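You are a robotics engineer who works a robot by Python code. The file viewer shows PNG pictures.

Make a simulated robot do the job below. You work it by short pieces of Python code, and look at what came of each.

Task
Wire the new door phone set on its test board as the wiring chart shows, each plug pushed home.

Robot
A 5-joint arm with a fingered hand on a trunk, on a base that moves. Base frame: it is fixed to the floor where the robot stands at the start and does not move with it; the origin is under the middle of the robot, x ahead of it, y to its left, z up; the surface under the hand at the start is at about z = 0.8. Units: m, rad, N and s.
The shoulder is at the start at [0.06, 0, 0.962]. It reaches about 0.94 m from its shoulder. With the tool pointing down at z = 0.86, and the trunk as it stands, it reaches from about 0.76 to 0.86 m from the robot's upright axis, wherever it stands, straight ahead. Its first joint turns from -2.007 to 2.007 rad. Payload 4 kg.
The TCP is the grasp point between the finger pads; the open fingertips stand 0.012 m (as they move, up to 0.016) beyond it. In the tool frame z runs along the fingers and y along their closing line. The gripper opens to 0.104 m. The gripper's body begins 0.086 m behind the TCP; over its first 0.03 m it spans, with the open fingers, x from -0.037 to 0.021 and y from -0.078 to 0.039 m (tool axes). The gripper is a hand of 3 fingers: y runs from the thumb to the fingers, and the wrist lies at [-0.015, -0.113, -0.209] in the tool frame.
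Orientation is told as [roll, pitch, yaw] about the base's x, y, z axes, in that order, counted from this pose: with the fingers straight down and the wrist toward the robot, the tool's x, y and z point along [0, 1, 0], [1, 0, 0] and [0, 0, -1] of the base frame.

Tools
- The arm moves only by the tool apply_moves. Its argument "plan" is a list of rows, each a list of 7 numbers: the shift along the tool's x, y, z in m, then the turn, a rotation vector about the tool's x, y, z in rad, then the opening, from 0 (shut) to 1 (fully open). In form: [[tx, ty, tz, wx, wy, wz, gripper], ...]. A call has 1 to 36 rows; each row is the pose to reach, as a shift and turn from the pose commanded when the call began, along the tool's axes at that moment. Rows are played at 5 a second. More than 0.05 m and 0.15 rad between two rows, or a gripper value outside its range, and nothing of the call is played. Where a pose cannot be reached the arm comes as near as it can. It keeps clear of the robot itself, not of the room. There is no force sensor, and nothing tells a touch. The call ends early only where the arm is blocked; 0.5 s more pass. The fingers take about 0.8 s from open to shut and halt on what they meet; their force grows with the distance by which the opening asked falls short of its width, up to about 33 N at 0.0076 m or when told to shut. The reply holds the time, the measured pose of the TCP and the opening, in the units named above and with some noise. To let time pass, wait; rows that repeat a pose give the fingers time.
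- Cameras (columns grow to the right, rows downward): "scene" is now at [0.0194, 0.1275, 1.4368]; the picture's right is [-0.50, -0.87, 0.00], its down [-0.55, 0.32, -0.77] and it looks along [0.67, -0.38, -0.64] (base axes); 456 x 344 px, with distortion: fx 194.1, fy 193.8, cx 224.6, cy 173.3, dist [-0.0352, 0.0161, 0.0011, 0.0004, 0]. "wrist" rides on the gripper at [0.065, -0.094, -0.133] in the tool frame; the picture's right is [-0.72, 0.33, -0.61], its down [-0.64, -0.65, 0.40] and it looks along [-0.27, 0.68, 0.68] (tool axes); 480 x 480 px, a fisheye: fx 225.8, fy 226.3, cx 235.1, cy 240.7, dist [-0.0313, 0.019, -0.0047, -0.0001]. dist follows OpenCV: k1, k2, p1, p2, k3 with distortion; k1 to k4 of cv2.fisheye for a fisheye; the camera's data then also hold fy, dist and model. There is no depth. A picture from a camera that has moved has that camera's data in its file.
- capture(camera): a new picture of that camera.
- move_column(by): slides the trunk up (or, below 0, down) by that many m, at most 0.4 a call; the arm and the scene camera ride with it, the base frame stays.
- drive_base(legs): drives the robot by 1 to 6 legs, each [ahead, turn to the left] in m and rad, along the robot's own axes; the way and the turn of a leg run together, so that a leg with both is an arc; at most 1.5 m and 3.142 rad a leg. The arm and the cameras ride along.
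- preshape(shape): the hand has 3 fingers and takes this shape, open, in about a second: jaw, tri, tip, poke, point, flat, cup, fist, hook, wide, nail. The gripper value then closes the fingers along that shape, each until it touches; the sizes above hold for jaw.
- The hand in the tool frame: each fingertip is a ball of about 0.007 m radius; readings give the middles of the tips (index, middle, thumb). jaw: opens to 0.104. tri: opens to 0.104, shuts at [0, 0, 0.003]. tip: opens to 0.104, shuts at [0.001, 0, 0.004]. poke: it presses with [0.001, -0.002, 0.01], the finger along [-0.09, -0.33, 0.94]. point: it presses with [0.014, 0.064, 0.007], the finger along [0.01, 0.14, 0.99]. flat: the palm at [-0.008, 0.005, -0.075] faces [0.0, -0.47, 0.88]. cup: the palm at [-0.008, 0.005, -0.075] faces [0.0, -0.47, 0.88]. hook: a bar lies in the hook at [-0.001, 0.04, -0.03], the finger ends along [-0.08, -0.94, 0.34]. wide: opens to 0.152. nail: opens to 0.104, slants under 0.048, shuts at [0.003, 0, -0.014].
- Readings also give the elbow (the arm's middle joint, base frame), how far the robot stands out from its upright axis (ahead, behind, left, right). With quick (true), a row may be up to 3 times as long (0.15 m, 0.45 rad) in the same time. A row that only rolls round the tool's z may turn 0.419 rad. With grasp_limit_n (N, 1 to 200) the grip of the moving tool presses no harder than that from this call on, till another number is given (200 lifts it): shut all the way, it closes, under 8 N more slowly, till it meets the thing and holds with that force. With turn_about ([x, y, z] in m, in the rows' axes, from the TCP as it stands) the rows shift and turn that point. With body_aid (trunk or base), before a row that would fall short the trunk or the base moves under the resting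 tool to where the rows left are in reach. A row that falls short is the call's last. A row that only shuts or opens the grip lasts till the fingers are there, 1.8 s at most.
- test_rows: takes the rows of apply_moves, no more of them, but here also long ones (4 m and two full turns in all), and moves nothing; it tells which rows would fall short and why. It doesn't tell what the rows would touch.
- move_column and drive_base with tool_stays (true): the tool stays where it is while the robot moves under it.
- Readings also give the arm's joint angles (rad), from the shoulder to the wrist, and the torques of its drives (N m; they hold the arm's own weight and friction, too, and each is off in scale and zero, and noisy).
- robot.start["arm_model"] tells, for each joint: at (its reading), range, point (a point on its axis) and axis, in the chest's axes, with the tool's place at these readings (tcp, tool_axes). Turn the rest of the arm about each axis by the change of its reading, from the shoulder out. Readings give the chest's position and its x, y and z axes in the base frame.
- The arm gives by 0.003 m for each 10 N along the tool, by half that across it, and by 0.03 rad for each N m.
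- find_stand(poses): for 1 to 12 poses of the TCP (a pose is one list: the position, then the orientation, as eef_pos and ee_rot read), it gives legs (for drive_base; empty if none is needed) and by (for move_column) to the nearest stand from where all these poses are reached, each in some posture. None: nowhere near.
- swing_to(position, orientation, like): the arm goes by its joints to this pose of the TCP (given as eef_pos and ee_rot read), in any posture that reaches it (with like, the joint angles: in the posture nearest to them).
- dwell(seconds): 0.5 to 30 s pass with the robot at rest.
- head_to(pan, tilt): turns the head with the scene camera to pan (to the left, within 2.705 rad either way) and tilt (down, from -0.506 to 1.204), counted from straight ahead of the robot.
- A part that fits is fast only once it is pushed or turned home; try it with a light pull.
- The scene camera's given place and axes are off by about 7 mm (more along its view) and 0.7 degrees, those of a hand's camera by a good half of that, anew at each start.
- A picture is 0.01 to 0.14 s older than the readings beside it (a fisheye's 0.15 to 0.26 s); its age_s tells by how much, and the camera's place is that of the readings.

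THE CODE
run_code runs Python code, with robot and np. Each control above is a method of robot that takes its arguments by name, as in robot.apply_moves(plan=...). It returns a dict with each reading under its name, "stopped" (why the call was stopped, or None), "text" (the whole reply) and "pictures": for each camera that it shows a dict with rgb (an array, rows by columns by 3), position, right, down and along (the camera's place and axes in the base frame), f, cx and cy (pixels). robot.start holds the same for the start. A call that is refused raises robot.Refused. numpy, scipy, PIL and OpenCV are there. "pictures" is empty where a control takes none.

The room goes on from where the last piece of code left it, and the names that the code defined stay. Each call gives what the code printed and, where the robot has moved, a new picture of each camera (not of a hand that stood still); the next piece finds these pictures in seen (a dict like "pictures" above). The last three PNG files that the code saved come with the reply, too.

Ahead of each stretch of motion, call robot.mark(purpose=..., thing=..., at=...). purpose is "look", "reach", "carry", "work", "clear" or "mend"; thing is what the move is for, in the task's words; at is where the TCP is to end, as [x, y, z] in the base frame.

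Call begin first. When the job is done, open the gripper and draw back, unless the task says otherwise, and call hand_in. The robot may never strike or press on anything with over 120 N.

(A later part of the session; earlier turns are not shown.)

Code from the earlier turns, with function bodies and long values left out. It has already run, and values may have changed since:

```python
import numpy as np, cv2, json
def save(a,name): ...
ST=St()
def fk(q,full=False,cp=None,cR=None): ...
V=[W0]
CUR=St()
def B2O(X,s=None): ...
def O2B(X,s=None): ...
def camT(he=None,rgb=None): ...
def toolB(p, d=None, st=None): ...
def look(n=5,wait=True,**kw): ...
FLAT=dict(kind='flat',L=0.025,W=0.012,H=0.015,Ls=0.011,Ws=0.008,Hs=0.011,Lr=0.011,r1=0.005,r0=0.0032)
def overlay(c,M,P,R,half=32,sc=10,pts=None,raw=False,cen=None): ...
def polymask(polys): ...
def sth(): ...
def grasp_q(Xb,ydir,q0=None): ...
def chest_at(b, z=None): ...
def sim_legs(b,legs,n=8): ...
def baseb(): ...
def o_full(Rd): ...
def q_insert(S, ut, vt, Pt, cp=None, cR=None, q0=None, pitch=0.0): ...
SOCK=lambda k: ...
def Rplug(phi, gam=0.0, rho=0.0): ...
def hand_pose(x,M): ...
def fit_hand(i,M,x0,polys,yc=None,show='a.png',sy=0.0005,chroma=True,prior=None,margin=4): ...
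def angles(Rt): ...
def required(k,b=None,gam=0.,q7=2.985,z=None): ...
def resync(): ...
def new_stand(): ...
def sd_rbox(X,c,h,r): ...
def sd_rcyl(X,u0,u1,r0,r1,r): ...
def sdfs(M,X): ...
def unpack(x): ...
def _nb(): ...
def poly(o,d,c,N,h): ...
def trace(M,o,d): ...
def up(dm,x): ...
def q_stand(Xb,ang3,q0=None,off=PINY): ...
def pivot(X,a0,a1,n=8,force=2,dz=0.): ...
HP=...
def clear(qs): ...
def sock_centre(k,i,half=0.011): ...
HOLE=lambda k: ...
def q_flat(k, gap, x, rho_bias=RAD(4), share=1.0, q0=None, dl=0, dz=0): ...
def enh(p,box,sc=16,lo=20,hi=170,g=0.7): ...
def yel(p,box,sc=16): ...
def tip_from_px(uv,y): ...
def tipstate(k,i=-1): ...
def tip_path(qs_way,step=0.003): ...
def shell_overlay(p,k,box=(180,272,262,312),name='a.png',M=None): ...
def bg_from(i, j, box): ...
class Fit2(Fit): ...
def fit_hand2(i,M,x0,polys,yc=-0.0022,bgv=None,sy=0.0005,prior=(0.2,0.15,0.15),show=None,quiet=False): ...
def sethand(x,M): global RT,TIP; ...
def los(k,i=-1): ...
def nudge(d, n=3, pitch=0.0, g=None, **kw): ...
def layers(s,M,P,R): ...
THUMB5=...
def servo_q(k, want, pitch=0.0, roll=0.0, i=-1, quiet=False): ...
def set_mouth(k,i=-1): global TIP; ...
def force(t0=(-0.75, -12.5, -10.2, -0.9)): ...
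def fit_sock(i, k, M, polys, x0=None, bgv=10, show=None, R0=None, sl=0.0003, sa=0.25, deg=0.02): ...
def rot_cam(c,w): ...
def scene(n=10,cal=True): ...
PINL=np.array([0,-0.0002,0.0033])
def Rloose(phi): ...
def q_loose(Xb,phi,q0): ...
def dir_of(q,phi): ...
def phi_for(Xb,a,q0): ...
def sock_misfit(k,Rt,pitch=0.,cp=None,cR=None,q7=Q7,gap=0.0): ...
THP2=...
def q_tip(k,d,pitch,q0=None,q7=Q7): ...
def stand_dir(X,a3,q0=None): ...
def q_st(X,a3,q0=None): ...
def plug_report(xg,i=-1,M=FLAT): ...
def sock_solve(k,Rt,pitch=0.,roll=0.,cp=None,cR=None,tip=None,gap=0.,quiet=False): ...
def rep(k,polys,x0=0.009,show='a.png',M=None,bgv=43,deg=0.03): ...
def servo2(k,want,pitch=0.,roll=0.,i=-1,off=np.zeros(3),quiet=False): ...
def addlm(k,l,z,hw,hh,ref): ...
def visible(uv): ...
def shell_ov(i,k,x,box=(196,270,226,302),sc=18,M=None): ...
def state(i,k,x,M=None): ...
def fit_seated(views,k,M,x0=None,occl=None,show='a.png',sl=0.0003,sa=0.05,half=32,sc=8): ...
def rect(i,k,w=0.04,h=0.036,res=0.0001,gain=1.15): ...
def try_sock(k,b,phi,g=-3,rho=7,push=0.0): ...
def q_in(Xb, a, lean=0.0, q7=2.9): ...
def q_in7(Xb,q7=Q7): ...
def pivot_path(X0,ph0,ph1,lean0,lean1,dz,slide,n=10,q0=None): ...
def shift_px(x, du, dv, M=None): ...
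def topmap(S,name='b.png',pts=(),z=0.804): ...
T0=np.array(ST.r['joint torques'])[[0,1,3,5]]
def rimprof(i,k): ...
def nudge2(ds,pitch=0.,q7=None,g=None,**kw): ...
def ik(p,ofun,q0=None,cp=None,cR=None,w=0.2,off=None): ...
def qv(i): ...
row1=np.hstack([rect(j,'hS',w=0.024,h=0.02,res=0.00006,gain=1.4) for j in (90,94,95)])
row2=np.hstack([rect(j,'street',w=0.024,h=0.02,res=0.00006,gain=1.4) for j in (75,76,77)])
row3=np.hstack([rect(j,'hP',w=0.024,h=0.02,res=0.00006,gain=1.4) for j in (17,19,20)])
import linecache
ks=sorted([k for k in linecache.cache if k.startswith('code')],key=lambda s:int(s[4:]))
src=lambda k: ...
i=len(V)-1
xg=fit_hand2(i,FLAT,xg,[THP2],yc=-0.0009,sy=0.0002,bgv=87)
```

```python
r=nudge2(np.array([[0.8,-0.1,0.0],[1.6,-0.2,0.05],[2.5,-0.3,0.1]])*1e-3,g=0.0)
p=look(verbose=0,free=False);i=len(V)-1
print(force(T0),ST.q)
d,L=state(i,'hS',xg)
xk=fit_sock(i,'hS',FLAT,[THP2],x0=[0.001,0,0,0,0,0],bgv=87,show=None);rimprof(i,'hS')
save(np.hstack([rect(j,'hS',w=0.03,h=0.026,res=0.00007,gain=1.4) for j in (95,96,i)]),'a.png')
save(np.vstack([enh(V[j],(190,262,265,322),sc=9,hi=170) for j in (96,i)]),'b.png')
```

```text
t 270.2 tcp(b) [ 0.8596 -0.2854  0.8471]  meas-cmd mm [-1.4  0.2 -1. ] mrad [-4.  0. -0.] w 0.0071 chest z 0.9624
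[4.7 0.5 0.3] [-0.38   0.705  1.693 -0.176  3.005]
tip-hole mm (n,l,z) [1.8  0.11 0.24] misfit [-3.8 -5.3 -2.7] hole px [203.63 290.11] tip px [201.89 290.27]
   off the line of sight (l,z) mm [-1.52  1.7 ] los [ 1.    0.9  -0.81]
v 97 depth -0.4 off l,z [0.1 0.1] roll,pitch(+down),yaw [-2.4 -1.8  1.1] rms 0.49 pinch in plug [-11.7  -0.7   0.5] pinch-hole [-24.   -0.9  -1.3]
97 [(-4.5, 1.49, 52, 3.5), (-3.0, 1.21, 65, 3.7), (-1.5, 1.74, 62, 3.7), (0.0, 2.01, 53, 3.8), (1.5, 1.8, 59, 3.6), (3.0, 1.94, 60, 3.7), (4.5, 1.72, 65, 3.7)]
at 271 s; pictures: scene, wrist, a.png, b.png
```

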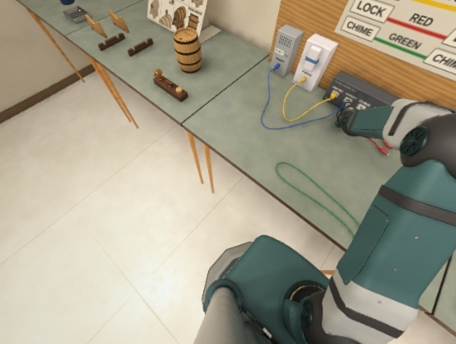

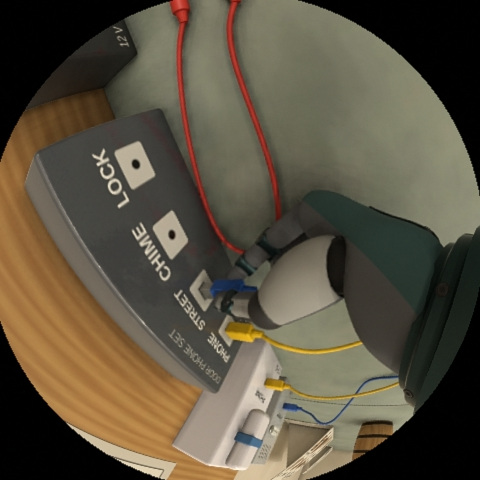

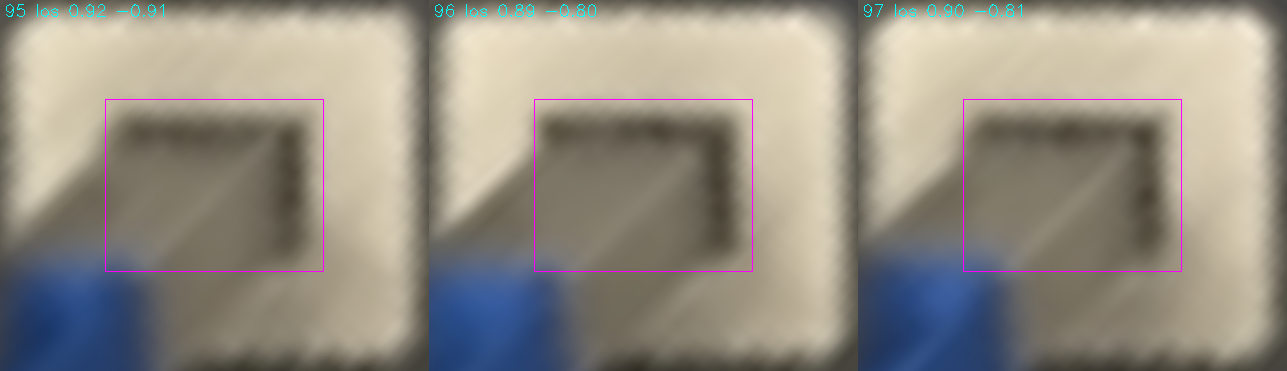

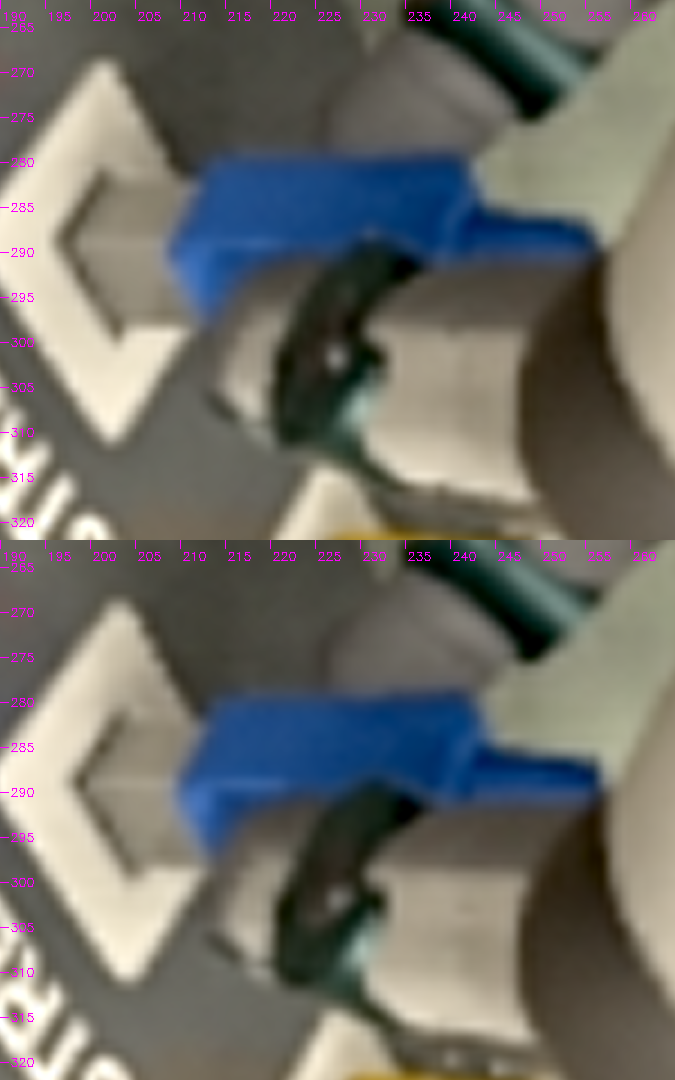

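```python
rows=[np.hstack([rect(j,'hP',w=0.024,h=0.022,res=0.00007,gain=1.4) for j in js]) for js in ((22,23,24,25),(26,27,28,29))]
rows.append(np.hstack([rect(j,'hS',w=0.024,h=0.022,res=0.00007,gain=1.4) for j in (93,94,96,97)]))
save(np.vstack(rows),'a.png')
for j in range(22,30):
    tp,tR=toolB(V[j]);print(j,((tp+tR@PINL-HOLE('hP'))*1e3).round(1),V[j]['q'],'cmd-meas',((O2B(V[j]['cp'])-tp)*1e3).round(1),V[j]['width'])
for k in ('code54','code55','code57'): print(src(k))
```

```text
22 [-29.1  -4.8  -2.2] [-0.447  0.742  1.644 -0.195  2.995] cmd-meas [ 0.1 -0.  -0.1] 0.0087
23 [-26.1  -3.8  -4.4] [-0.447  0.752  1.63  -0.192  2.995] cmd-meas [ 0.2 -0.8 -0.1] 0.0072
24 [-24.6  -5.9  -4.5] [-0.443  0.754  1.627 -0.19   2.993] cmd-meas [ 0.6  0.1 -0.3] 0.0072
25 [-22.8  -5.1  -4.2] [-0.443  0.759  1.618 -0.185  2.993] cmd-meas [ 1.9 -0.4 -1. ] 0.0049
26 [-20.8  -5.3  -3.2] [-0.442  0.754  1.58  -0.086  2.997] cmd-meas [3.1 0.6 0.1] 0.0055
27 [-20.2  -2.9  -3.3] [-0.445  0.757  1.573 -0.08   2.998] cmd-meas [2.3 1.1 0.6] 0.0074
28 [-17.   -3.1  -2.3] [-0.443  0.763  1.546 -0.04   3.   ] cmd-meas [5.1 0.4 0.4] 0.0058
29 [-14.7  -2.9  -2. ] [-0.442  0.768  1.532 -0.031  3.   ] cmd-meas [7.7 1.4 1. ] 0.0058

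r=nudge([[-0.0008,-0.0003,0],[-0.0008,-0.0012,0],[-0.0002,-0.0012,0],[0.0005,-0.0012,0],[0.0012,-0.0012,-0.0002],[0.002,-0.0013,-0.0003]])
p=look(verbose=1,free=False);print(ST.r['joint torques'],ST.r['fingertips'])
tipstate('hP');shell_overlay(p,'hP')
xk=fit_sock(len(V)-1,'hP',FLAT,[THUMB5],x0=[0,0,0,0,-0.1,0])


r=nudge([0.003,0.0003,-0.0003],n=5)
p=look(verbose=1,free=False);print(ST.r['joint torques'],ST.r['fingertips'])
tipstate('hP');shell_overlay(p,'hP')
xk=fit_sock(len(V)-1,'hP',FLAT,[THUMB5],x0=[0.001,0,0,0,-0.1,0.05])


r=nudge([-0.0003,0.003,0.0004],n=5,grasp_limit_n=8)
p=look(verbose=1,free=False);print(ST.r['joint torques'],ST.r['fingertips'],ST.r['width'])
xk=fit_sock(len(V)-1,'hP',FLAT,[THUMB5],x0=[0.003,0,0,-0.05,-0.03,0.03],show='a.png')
at 271 s; pictures: a.png
```

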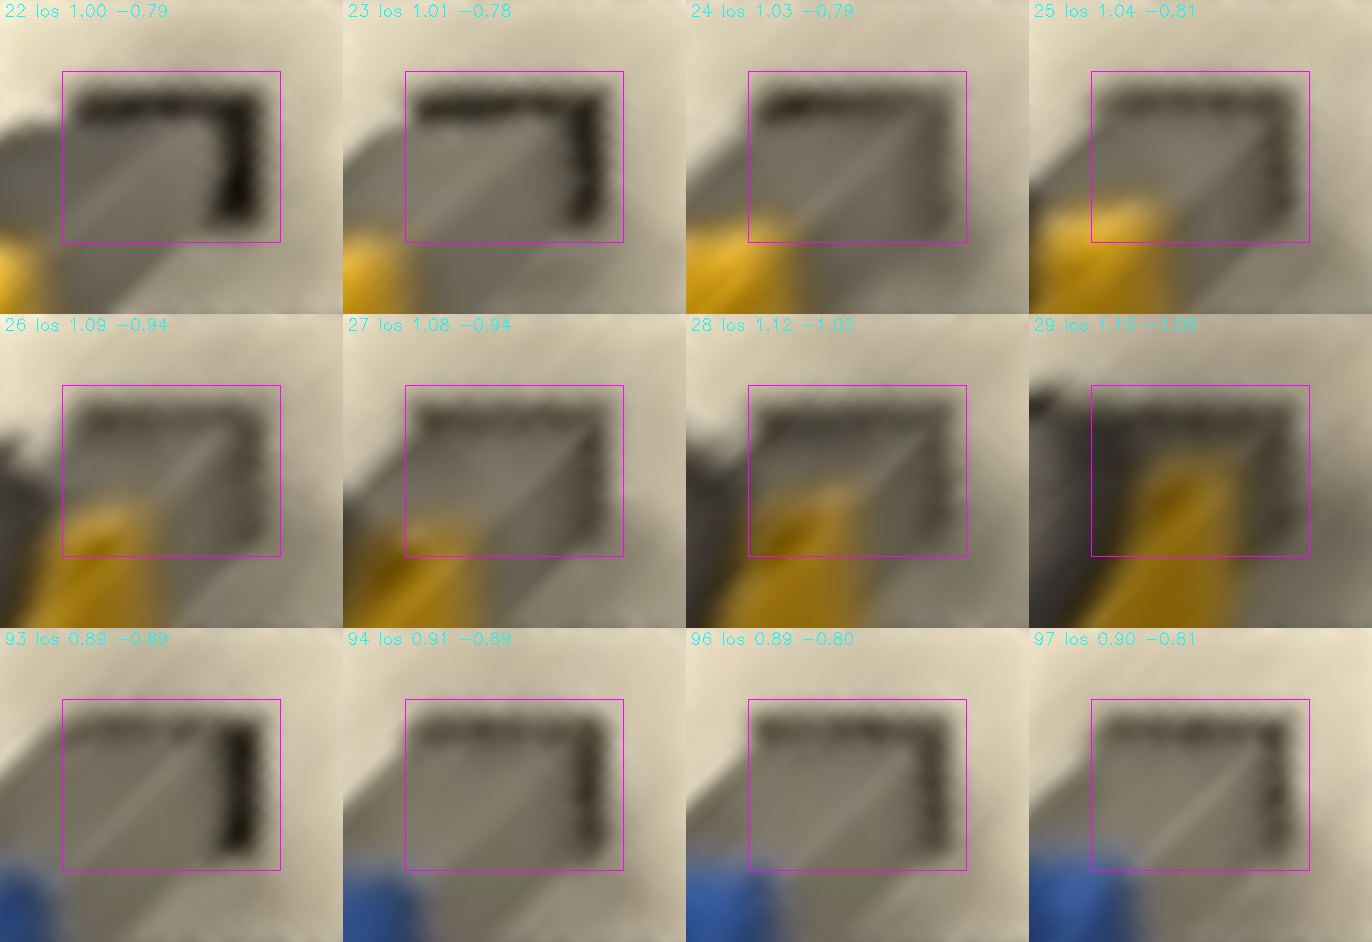

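```python
r=nudge2(np.array([[-2.0,0.1,0.0],[-3.3,-0.1,0.0],[-3.3,-0.7,0.0],[-2.4,-0.75,0.0]])*1e-3,g=0.0)
p=look(verbose=0,free=False);i=len(V)-1
print(force(T0),ST.q)
d,L=state(i,'hS',xg)
xk=fit_sock(i,'hS',FLAT,[THP2],x0=[0.0,0,0,0,0,0],bgv=87,show=None,sl=0.001);rimprof(i,'hS')
save(np.hstack([rect(j,'hS',w=0.024,h=0.022,res=0.00007,gain=1.4) for j in (94,96,97,i)]),'a.png')
```

```text
t 271.7 tcp(b) [ 0.8563 -0.2871  0.8481]  meas-cmd mm [-2.2 -0.8  0. ] mrad [-3.  1.  4.] w 0.0070 chest z 0.9624
[-0.4 -0.5  1.1] [-0.38   0.698  1.703 -0.182  3.005]
tip-hole mm (n,l,z) [-0.28 -0.49  0.75] misfit [-3.8 -5.5 -2.7] hole px [202.32 290.04] tip px [201.89 290.27]
   off the line of sight (l,z) mm [-0.25  0.53] los [ 1.    0.89 -0.8 ]
v 98 depth -0.5 off l,z [0.  0.2] roll,pitch(+down),yaw [-5.5 -3.6 -0.6] rms 0.54 pinch in plug [-13.5   0.4   1.8] pinch-hole [-26.   -1.5  -0.9]
98 [(-4.5, 1.84, 50, 3.3), (-3.0, 1.01, 66, 3.9), (-1.5, 1.71, 61, 3.7), (0.0, 2.04, 51, 3.9), (1.5, 1.91, 59, 3.8), (3.0, 2.1, 59, 3.7), (4.5, 2.37, 50, 3.7)]
at 272 s; pictures: scene, wrist, a.png
```

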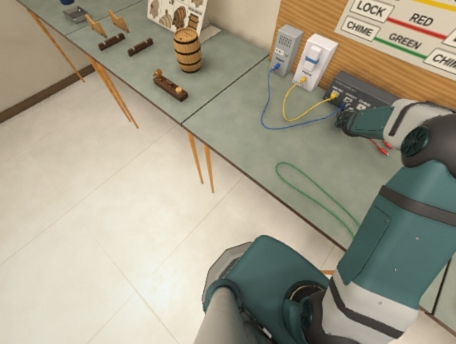

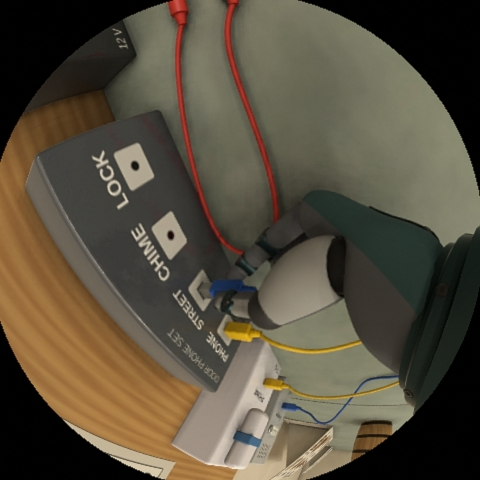

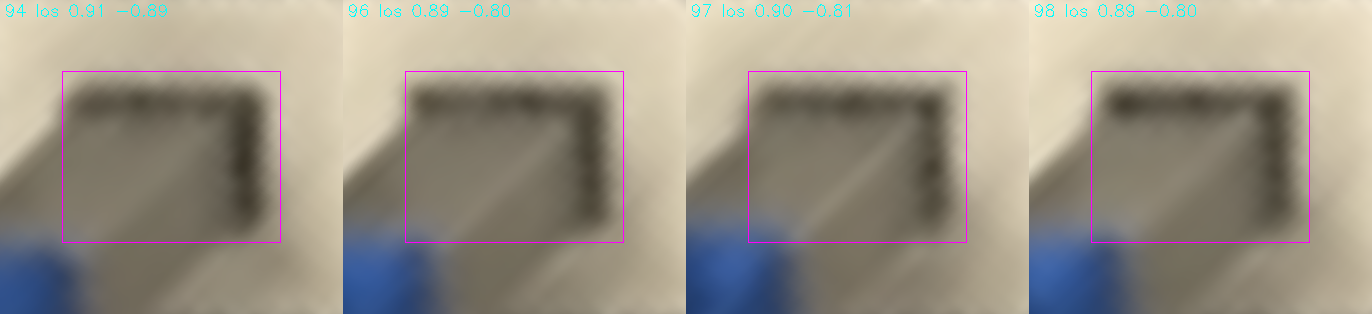

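```python
r=nudge2(np.array([[1.2,0,0.0],[2.4,0.0,0.0],[3.4,0.0,0.05],[4.3,0.0,0.1],[5.0,0.0,0.1]])*1e-3,g=0.0,grasp_limit_n=3)
p=look(verbose=0,free=False);i=len(V)-1
print(force(T0),ST.q)
xk=fit_sock(i,'hS',FLAT,[THP2],x0=[0.001,0,0,0,0,0],bgv=87,show=None);rimprof(i,'hS')
save(np.hstack([rect(j,'hS',w=0.024,h=0.022,res=0.00007,gain=1.4) for j in (95,97,98,i)]),'a.png')
save(np.vstack([enh(V[j],(190,262,265,322),sc=9,hi=170) for j in (98,i)]),'b.png')
P,R=fk(ST.q);X=O2B(P+HP@R.T);print(X[X[:,2].argmin()])
```

```text
t 273.6 tcp(b) [ 0.8624 -0.2876  0.8475]  meas-cmd mm [-1.1 -1.3 -0.7] mrad [-3. -0. -0.] w 0.0088 chest z 0.9624
[0.9 0.3 0.8] [-0.377  0.712  1.681 -0.171  3.002]
v 99 depth 0.1 off l,z [0.4 0.1] roll,pitch(+down),yaw [-6.1 -3.5  3.4] rms 0.43 pinch in plug [-8.5 -0.5  1.1] pinch-hole [-20.2  -2.   -1.4]
99 [(-4.5, 1.95, 43, 1.7), (-3.0, 0.81, 68, 0.5), (-1.5, 1.34, 64, 4.0), (0.0, 1.69, 58, 3.9), (1.5, 1.63, 62, 3.7), (3.0, 1.9, 59, 3.6), (4.5, 2.76, 41, 3.8)]
[ 0.82549271 -0.29600304  0.80599171]
at 274 s; pictures: scene, wrist, a.png, b.png
```

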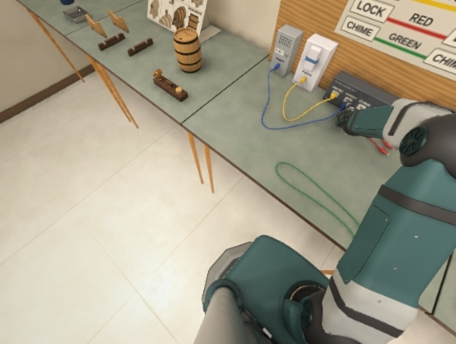

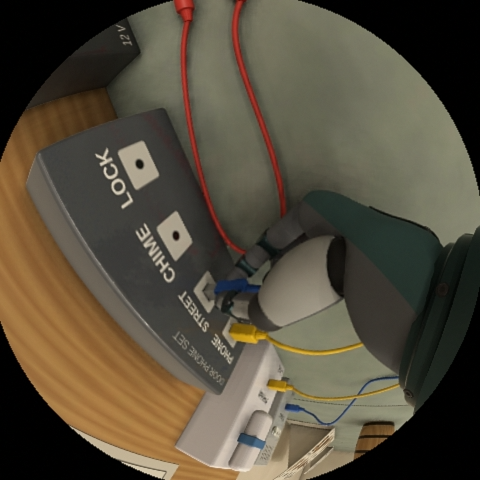

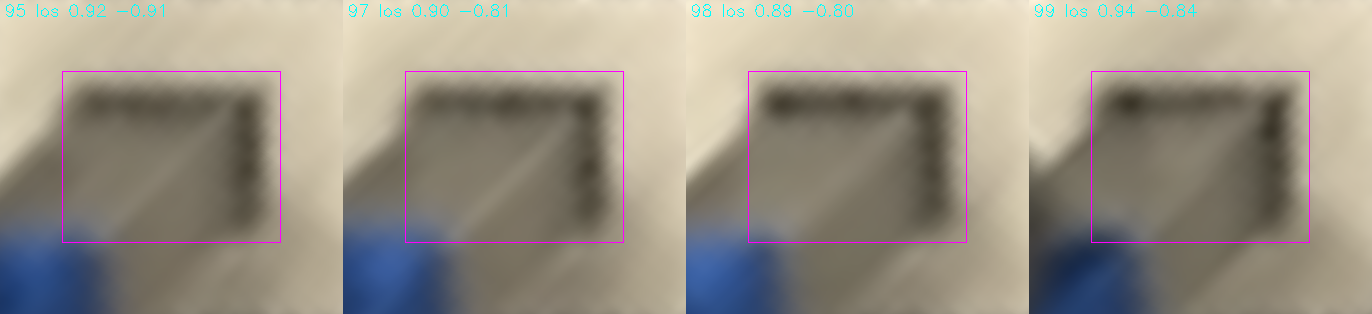

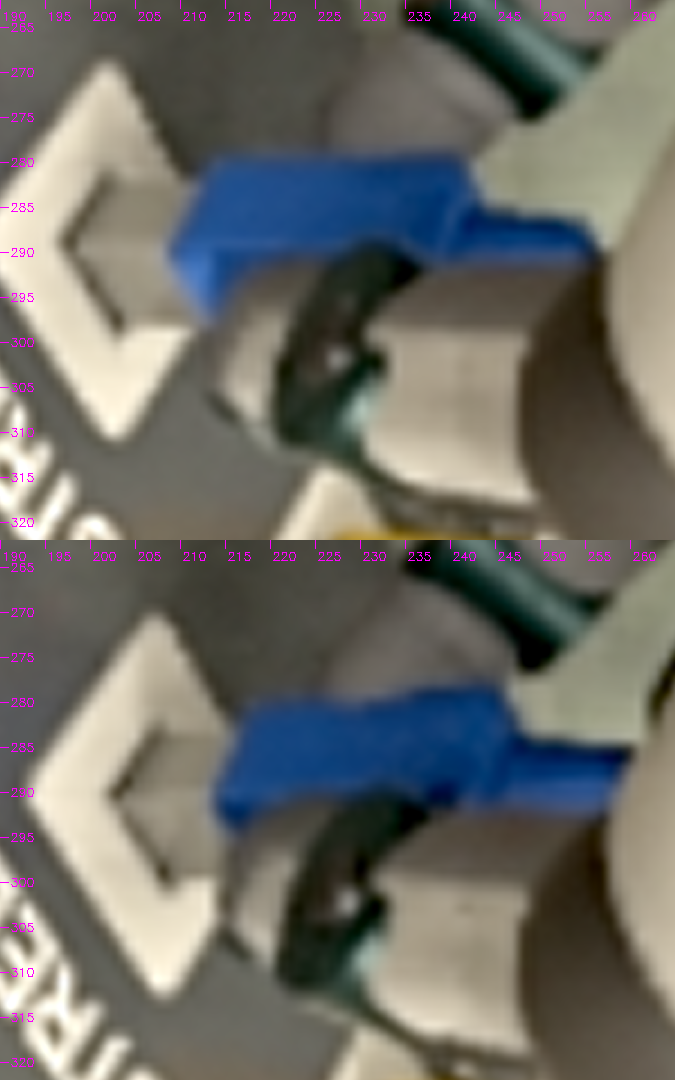

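```python
for k,js,bg,th in (('hP',(14,15,17,18,19,23,24,25,26),10,THUMB5),('phone',(49,50,52,53,54,55,56,57),47,THP2),('street',(75,76,77),73,THP2),('hS',(90,91,94,95,96,97,98,99),87,THP2)):
    print(k)
    for j in js:
        tp,tR=toolB(V[j]);print('   lag',((O2B(V[j]['cp'])-tp)*1e3).round(1),end=' ')
        try: fit_sock(j,k,FLAT,[th],x0=[0.001,0,0,0,0,0],bgv=bg,sl=0.0004)
        except Exception as e: print(j,e)
```

```text
hP
   lag [ 1.8  0.4 -0.6] v 14 depth -1.0 off l,z [-0.6 -0.1] roll,pitch(+down),yaw [-12.5  -0.2  -2.7] rms 0.66 pinch in plug [-13.8  -1.2   2.4] pinch-hole [-26.9  -2.   -0.9]
   lag [ 4.2 -1.1 -0.1] v 15 depth -0.5 off l,z [-0.6 -0. ] roll,pitch(+down),yaw [-11.5   0.5  -5.6] rms 0.67 pinch in plug [-13.7  -1.    2.7] pinch-hole [-26.3  -0.9  -0.5]
   lag [ 1.7  0.4 -0.9] v 17 depth -0.6 off l,z [0.  0.2] roll,pitch(+down),yaw [-6.6 -1.3 -2.2] rms 0.59 pinch in plug [-13.3  -2.2   1.6] pinch-hole [-25.9  -0.9  -2.4]
   lag [ 3.6  0.1 -0. ] v 18 depth 0.0 off l,z [0.1 0.2] roll,pitch(+down),yaw [-7.2 -0.3  0.2] rms 0.54 pinch in plug [-11.9  -2.    1.5] pinch-hole [-23.9  -1.7  -1.8]
   lag [7.  0.3 0.5] v 19 depth 0.7 off l,z [ 0.5 -0. ] roll,pitch(+down),yaw [-8.1 -4.1  4.7] rms 0.65 pinch in plug [-10.5  -0.6   2.9] pinch-hole [-21.3  -4.3  -1.6]
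   lag [ 0.2 -0.8 -0.1] v 23 depth -1.5 off l,z [0.8 0.4] roll,pitch(+down),yaw [-4.9 -4.7  2.6] rms 0.63 pinch in plug [-12.3  -1.6   3.1] pinch-hole [-25.4  -3.7  -2.9]
   lag [ 0.6  0.1 -0.3] v 24 depth 0.1 off l,z [0. 0.] roll,pitch(+down),yaw [-3.2 -5.6  4.5] rms 0.54 pinch in plug [-12.6  -1.    3.8] pinch-hole [-23.9  -5.8  -3.1]
   lag [ 1.9 -0.4 -0.9] v 25 depth 1.8 off l,z [ 0.1 -0.1] roll,pitch(+down),yaw [-4.  -5.8  4.6] rms 0.46 pinch in plug [-12.5  -0.6   3.2] pinch-hole [-22.1  -5.   -2.7]
   lag [3.1 0.7 0.1] v 26 depth 3.4 off l,z [0.2 0.1] roll,pitch(+down),yaw [-3.4 -5.   4.7] rms 0.43 pinch in plug [-11.9  -0.4   3.6] pinch-hole [-20.   -5.1  -1.8]
phone
   lag [ 0.9  0.8 -0.1] v 49 depth -0.3 off l,z [-0.1  0.3] roll,pitch(+down),yaw [ 0.3 -3.6 -1.5] rms 0.77 pinch in plug [-15.3   2.9   5.6] pinch-hole [-27.8  -4.9   1.4]
   lag [ 1.5 -0.4  0.6] v 50 depth 0.3 off l,z [0.1 1.3] roll,pitch(+down),yaw [ 7.4 -5.3 -0.9] rms 1.15 pinch in plug [-8.5  3.9  3.6] pinch-hole [-20.5  -3.6   2.8]
   lag [0.5 0.5 0.2] v 52 depth 10.7 off l,z [ 8.9 -8.1] roll,pitch(+down),yaw [0.  2.3 1.1] rms 2.56 pinch in plug [-28.7  11.6  12.9] pinch-hole [-29.3  -4.6   4.7]
   lag [ 1.7  0.  -0.8] v 53 depth -1.8 off l,z [0.3 1.6] roll,pitch(+down),yaw [ 6.7 -2.3 -0.7] rms 1.16 pinch in plug [-9.   3.7  3.4] pinch-hole [-23.   -3.2   4. ]
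   lag [ 0.6 -0.6 -0.4] v 54 depth 0.2 off l,z [ 0.1 -0.2] roll,pitch(+down),yaw [ 6.1 -1.4  0.7] rms 1.13 pinch in plug [-7.   1.2  0.9] pinch-hole [-18.9  -1.1   0.4]
   lag [ 1.1 -0.5  0.2] v 55 depth 1.9 off l,z [ 0.1 -0.1] roll,pitch(+down),yaw [16.4 -5.3  1.4] rms 0.89 pinch in plug [-5.2  1.7  0.7] pinch-hole [-15.4  -1.2  -0.1]
   lag [ 0.9 -0.2 -0.5] v 56 depth -1.0 off l,z [-0.2 -0.3] roll,pitch(+down),yaw [ 5.5  2.3 -1.8] rms 1.17 pinch in plug [-2.  -0.8  1.8] pinch-hole [-15.1  -1.5  -0.7]
   lag [ 1.  -0.2 -0.4] v 57 depth 1.7 off l,z [-0.  -0.7] roll,pitch(+down),yaw [-5.8  0.1 -0. ] rms 1.12 pinch in plug [-5.  -0.2  1.5] pinch-hole [-15.2  -1.5  -0.7]
street
   lag [ 0.5 -0.7  0.3] v 75 depth -0.3 off l,z [-0.1  0.1] roll,pitch(+down),yaw [-2.4 -4.7  4.3] rms 0.54 pinch in plug [-16.8   2.    4.8] pinch-hole [-28.8  -7.   -0.1]
   lag [ 1.4 -0.3  0.1] v 76 depth 0.9 off l,z [-0.1 -0.1] roll,pitch(+down),yaw [-2.  -4.9  4.6] rms 0.58 pinch in plug [-16.7   1.8   4.5] pinch-hole [-27.4  -6.8  -0.4]
   lag [ 2.4 -0.5  1.2] v 77 depth 4.6 off l,z [ 0.  -0.6] roll,pitch(+down),yaw [-3.1 -7.3  6.9] rms 0.54 pinch in plug [-14.6   2.1   4.6] pinch-hole [-21.5  -7.2  -0.9]
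hS
   lag [ 3.7 -0.3  0.5] v 90 depth -0.7 off l,z [-1.4 -0.1] roll,pitch(+down),yaw [-8.  -2.3 -4. ] rms 0.70 pinch in plug [-13.4   0.5   2.3] pinch-hole [-26.2  -1.9  -0.4]
   lag [ 0.9 -0.1 -0. ] v 91 depth -0.3 off l,z [-1.  -0.4] roll,pitch(+down),yaw [-1.6 -2.1 -5.5] rms 0.75 pinch in plug [-14.9   1.2   2.3] pinch-hole [-27.3  -0.7  -0.2]
   lag [ 0.9 -0.8  0.1] v 94 depth -0.5 off l,z [0.3 0.2] roll,pitch(+down),yaw [-5.5 -1.5 -2.6] rms 0.52 pinch in plug [-13.4  -0.1   1.4] pinch-hole [-25.9  -0.   -0.6]
   lag [ 4.  -0.1  0.2] v 95 depth -0.0 off l,z [0.4 0.3] roll,pitch(+down),yaw [-4.9 -0.6  0.9] rms 0.46 pinch in plug [-12.   -0.6   1. ] pinch-hole [-24.   -1.1  -0.5]
   lag [ 1.  -0.4  0.4] v 96 depth -0.4 off l,z [0.2 0.2] roll,pitch(+down),yaw [-2.3 -4.  -1.1] rms 0.56 pinch in plug [-13.2  -0.    1.3] pinch-hole [-25.5  -0.6  -1.6]
   lag [ 1.9 -0.4  0.2] v 97 depth -0.4 off l,z [0.1 0.1] roll,pitch(+down),yaw [-2.8 -1.7  1.1] rms 0.49 pinch in plug [-11.6  -0.8   0.5] pinch-hole [-24.   -0.9  -1.3]
   lag [ 1.6 -0.5 -0.3] v 98 depth -0.4 off l,z [0.1 0.1] roll,pitch(+down),yaw [-5.6 -3.6 -0.6] rms 0.54 pinch in plug [-13.6   0.4   1.8] pinch-hole [-26.   -1.5  -0.9]
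   lag [0.7 0.1 0.4] v 99 depth 0.3 off l,z [0.5 0. ] roll,pitch(+down),yaw [-6.3 -3.6  3.4] rms 0.43 pinch in plug [-8.6 -0.4  1.2] pinch-hole [-20.2  -2.   -1.4]
at 274 s; pictures: none, as the robot has not moved
```

```python
set_mouth('hS')
r=nudge2(np.array([[0,0,0],[0.1,-1.0,-0.1],[0.4,-2.0,-0.3],[0.9,-2.8,-0.35],[1.6,-3.0,-0.35]])*1e-3,g=0.0,grasp_limit_n=9)
p=look(verbose=0,free=False);i=len(V)-1
print(force(T0),ST.q,ST.r['fingertips'])
xk=fit_sock(i,'hS',FLAT,[THP2],x0=[0.001,0,0,0,0,0.1],bgv=87,show=None,sl=0.0005);rimprof(i,'hS')
save(np.hstack([rect(j,'hS',w=0.024,h=0.022,res=0.00007,gain=1.4) for j in (97,98,99,i)]),'a.png')
save(np.vstack([enh(V[j],(190,262,265,322),sc=9,hi=170) for j in (99,i)]),'b.png')
```

```text
t 275.3 tcp(b) [ 0.8633 -0.289   0.8476]  meas-cmd mm [-1.8  0.2 -0.2] mrad [-6. -2.  4.] w 0.0083 chest z 0.9624
[ 1.3 -0.1  1.1] [-0.374  0.714  1.681 -0.173  3.   ] [[0.0015, 0.0087, 0.0035], [-0.0096, -0.0016, -0.058], [-0.0003, -0.0113, 0.0024]]
v 100 depth 1.0 off l,z [0.4 0. ] roll,pitch(+down),yaw [-7.5 -7.   6.2] rms 0.54 pinch in plug [-8.9  0.2  2. ] pinch-hole [-19.5  -3.9  -1.8]
100 [(-4.5, 1.11, 53, 1.2), (-3.0, 0.52, 72, 0.5), (-1.5, 1.05, 74, 3.7), (0.0, 1.58, 65, 3.7), (1.5, 1.86, 60, 3.8), (3.0, 2.0, 53, 3.9), (4.5, 2.49, 42, 3.6)]
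at 276 s; pictures: scene, wrist, a.png, b.png
```

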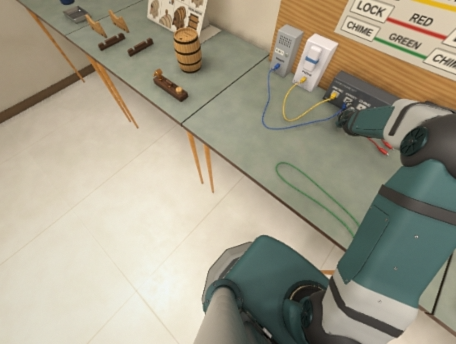

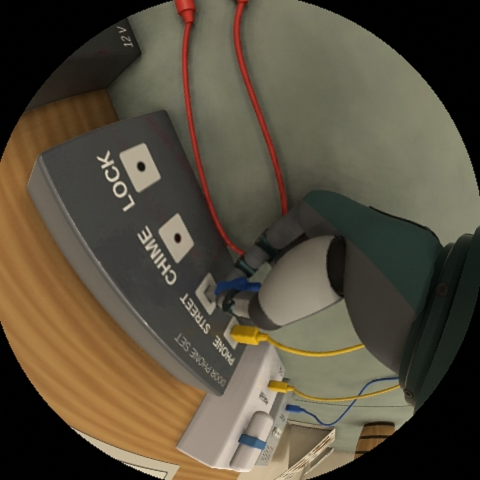

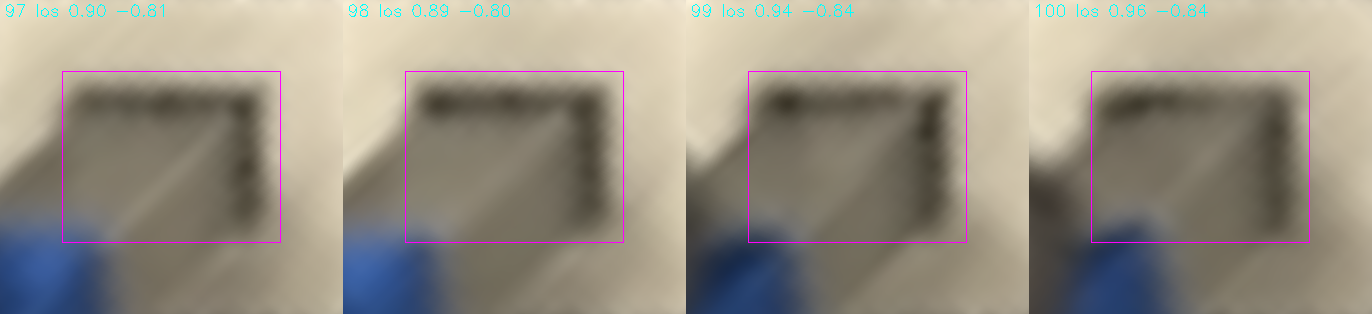

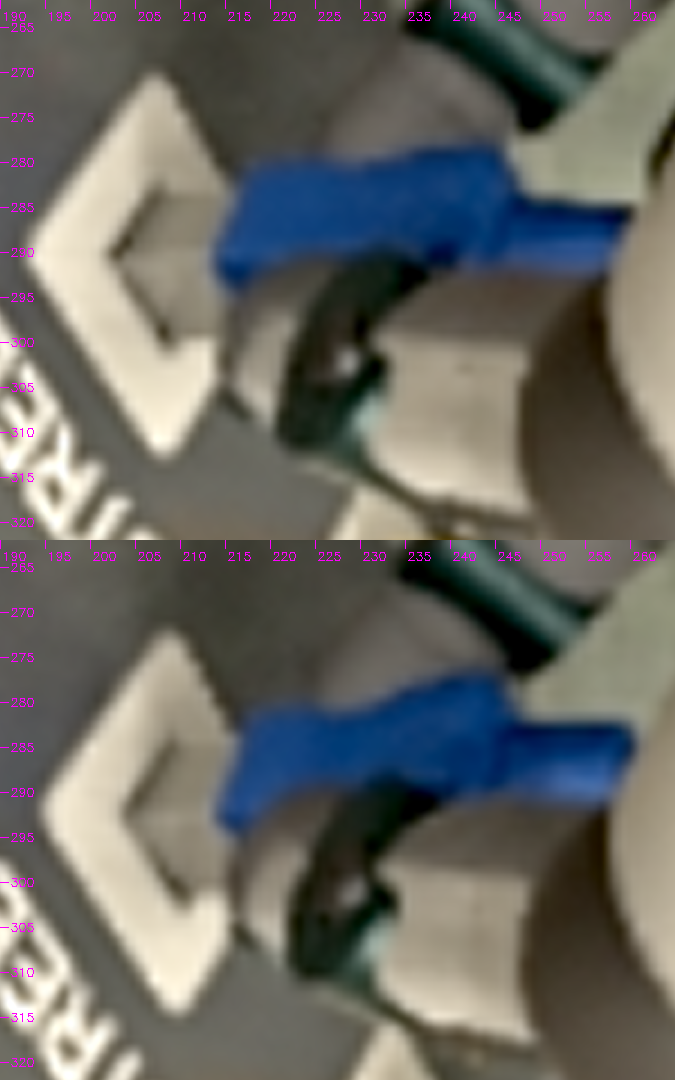

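```python
r=nudge2(np.array([[0.3,-0.9,0.0],[1.0,-1.6,0.0],[2.0,-1.9,0.0],[3.0,-2.0,0.0],[4.0,-2.0,0.0]])*1e-3,g=0.0,grasp_limit_n=12)
p=look(verbose=0,free=False);i=len(V)-1
print(force(T0),ST.q,ST.r['fingertips'])
xk=fit_sock(i,'hS',FLAT,[THP2],x0=[0.002,0,0,0,0,0.1],bgv=87,show=None,sl=0.0005);rimprof(i,'hS')
save(np.hstack([rect(j,'hS',w=0.024,h=0.022,res=0.00007,gain=1.4) for j in (98,99,100,i)]),'a.png')
save(np.vstack([enh(V[j],(190,262,265,322),sc=9,hi=170) for j in (100,i)]),'b.png')
```

```text
t 277.1 tcp(b) [ 0.8652 -0.2899  0.848 ]  meas-cmd mm [-3.9  1.3  0.2] mrad [-6. -2.  7.] w 0.0079 chest z 0.9634
[11.4  1.1 -1.1] [-0.37   0.717  1.674 -0.171  3.002] [[0.001, 0.0072, 0.0033], [-0.0096, -0.0016, -0.058], [-0.0011, -0.01, 0.0016]]
v 101 depth 0.9 off l,z [0.3 0.1] roll,pitch(+down),yaw [-5.9 -9.   7.6] rms 0.55 pinch in plug [-8.1  0.2  3.5] pinch-hole [-18.3  -5.8  -2.2]
101 [(-4.5, 2.67, 32, 2.7), (-3.0, -0.82, 57, 0.7), (-1.5, 1.34, 68, 3.8), (0.0, 1.32, 65, 3.7), (1.5, 1.52, 61, 3.7), (3.0, 2.06, 46, 3.5), (4.5, 2.68, 36, 3.3)]
at 278 s; pictures: scene, wrist, a.png, b.png
```

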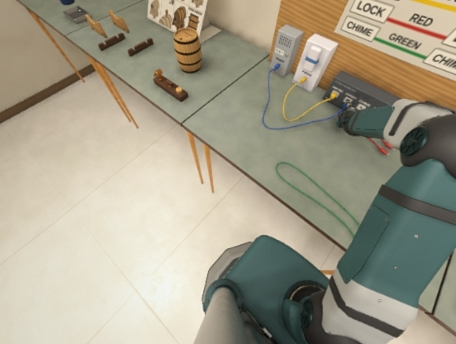

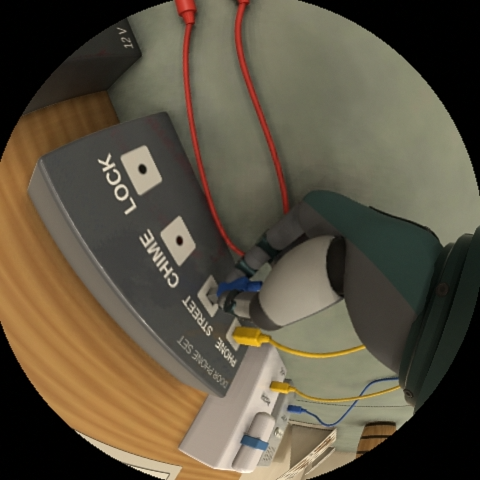

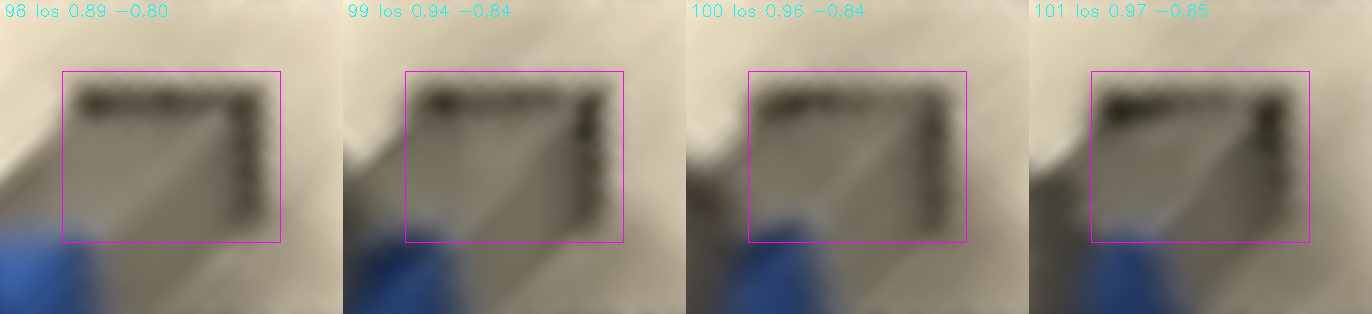

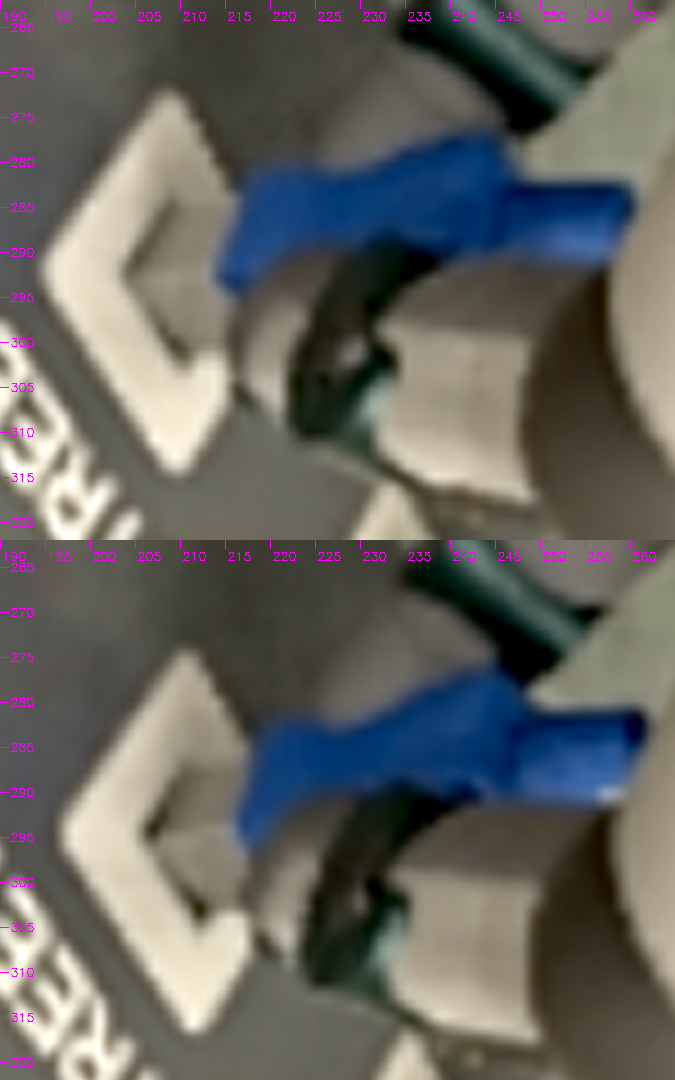

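```python
r=nudge2(np.array([[-1.8,0.0,0.0],[-3.2,0.0,0.2],[-3.3,0.0,1.2],[-3.2,0.0,2.2],[-3.0,0.0,3.0]])*1e-3,g=0.0,grasp_limit_n=10)
p=look(verbose=0,free=False);i=len(V)-1
print(force(T0),ST.q,ST.r['fingertips'])
xk=fit_sock(i,'hS',FLAT,[THP2],x0=[0.001,0,0,0,0,0.1],bgv=87,show=None,sl=0.0005);rimprof(i,'hS')
save(np.hstack([rect(j,'hS',w=0.024,h=0.022,res=0.00007,gain=1.4) for j in (99,100,101,i)]),'a.png')
save(np.vstack([enh(V[j],(190,262,265,322),sc=9,hi=170) for j in (101,i)]),'b.png')
```

```text
t 279.0 tcp(b) [ 0.8631 -0.2905  0.8481]  meas-cmd mm [-2.9  0.7 -2.7] mrad [-4.  3.  1.] w 0.0057 chest z 0.9607
[8.2 1.1 1.3] [-0.372  0.707  1.681 -0.164  3.004] [[0.0015, 0.0092, 0.0039], [-0.0096, -0.0016, -0.058], [-0.001, -0.0084, 0.0026]]
v 102 depth 2.7 off l,z [-0.1 -0.4] roll,pitch(+down),yaw [18.5 -1.1  0.9] rms 0.65 pinch in plug [-10.    2.7   5. ] pinch-hole [-19.3  -6.    0.2]
102 [(-4.5, 2.85, 37, 2.0), (-3.0, 0.13, 64, 0.5), (-1.5, 0.97, 74, 3.8), (0.0, 1.38, 65, 3.7), (1.5, 1.61, 63, 3.6), (3.0, 2.21, 46, 3.5), (4.5, 2.84, 33, 3.3)]
at 279 s; pictures: scene, wrist, a.png, b.png
```

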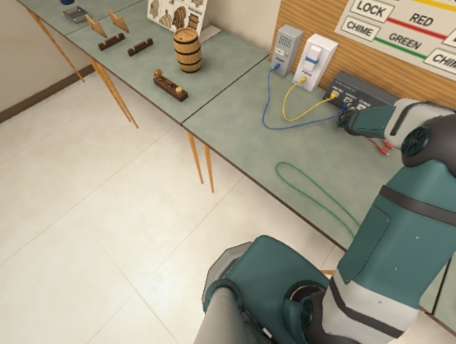

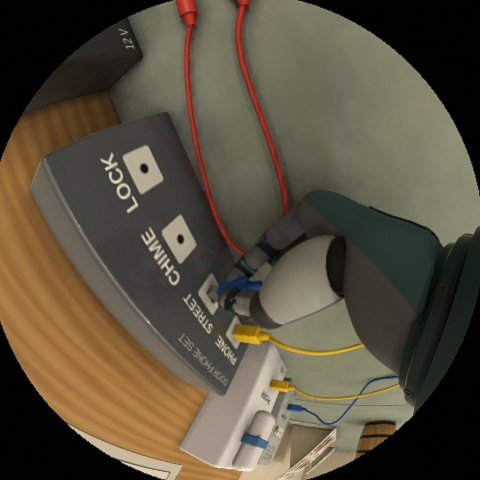

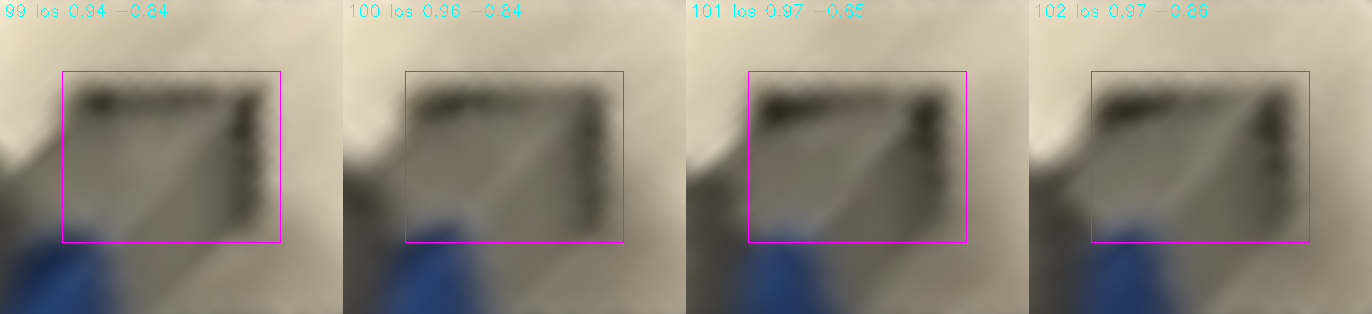

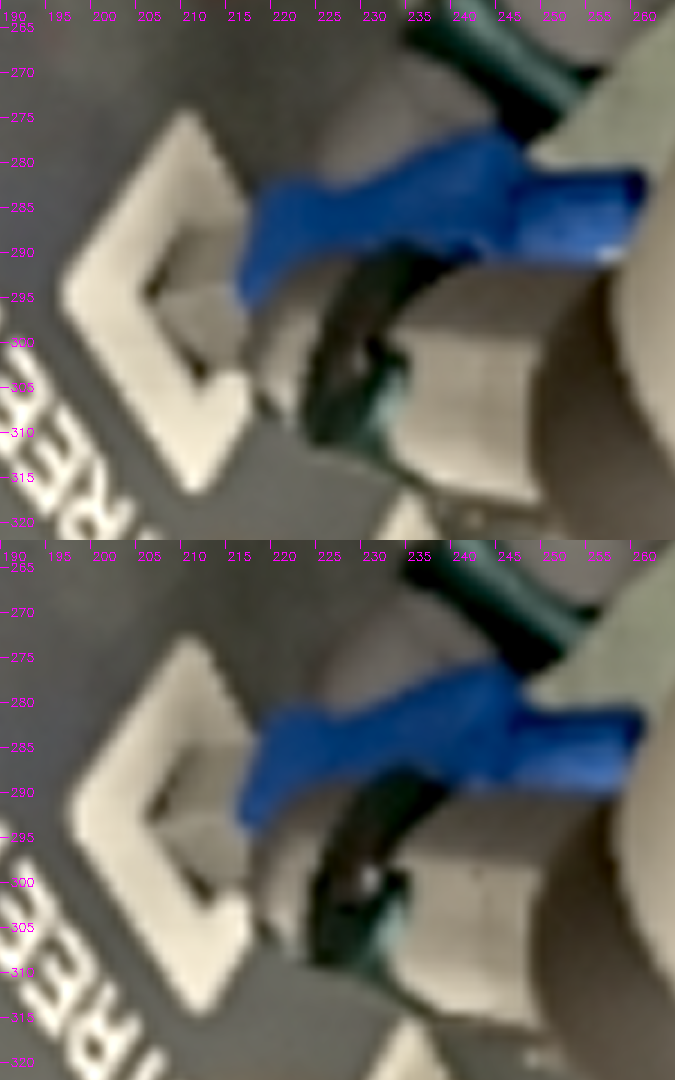

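```python
robot.mark(purpose='mend',thing='second blue plug: grip it anew with more roll',at=B2O(np.array([0.765,-0.295,0.813])).round(3).tolist())
r=nudge2(np.array([[-2.5,0.0,-0.5],[-5.0,-0.2,-0.8],[-10,-0.5,-0.5],[-19,-1,2.0],[-30,-1,6.0]])*1e-3,pitch=np.radians(-3),q7=2.97,g=0.0,grasp_limit_n=7)
p=look(verbose=0);i=len(V)-1
print(force(T0),ST.q,ST.r['fingertips'])
xg=fit_hand2(i,FLAT,np.r_[-0.003,-0.001,-0.002,np.radians([70,2,0])],[THP2],yc=-0.0009,sy=0.0005,bgv=87,prior=(0.4,0.3,0.3));plug_report(xg)
save(overlay(camT(rgb=p['rgb']*1.4),*hand_pose(xg,FLAT),raw=True,half=36),'a.png')
```

```text
t 280.9 tcp(b) [ 0.8358 -0.292   0.8587]  meas-cmd mm [-0.2  0.7  0.4] mrad [ 0. -1.  2.] w 0.0051 chest z 0.9607
[ 1.3  0.5 -0.9] [-0.38   0.62   1.763 -0.096  2.971] [[0.0023, 0.009, 0.0049], [-0.0096, -0.0016, -0.058], [-0.0011, -0.0108, 0.0032]]
v 103 grip mm [-4.  -1.  -0.3] phi 73.5 gam 6.5 rho 2.5 rms 0.59 tip px [208.94 295.95]
plug front [ 0.8503 -0.2837  0.8608] dir 11.1 pitch 4.2 roll 82.9 pinch [ 0.8406 -0.2886  0.8592] pinch in plug [-10.5  -1.2   2.8]
at 281 s; pictures: scene, wrist, a.png
```

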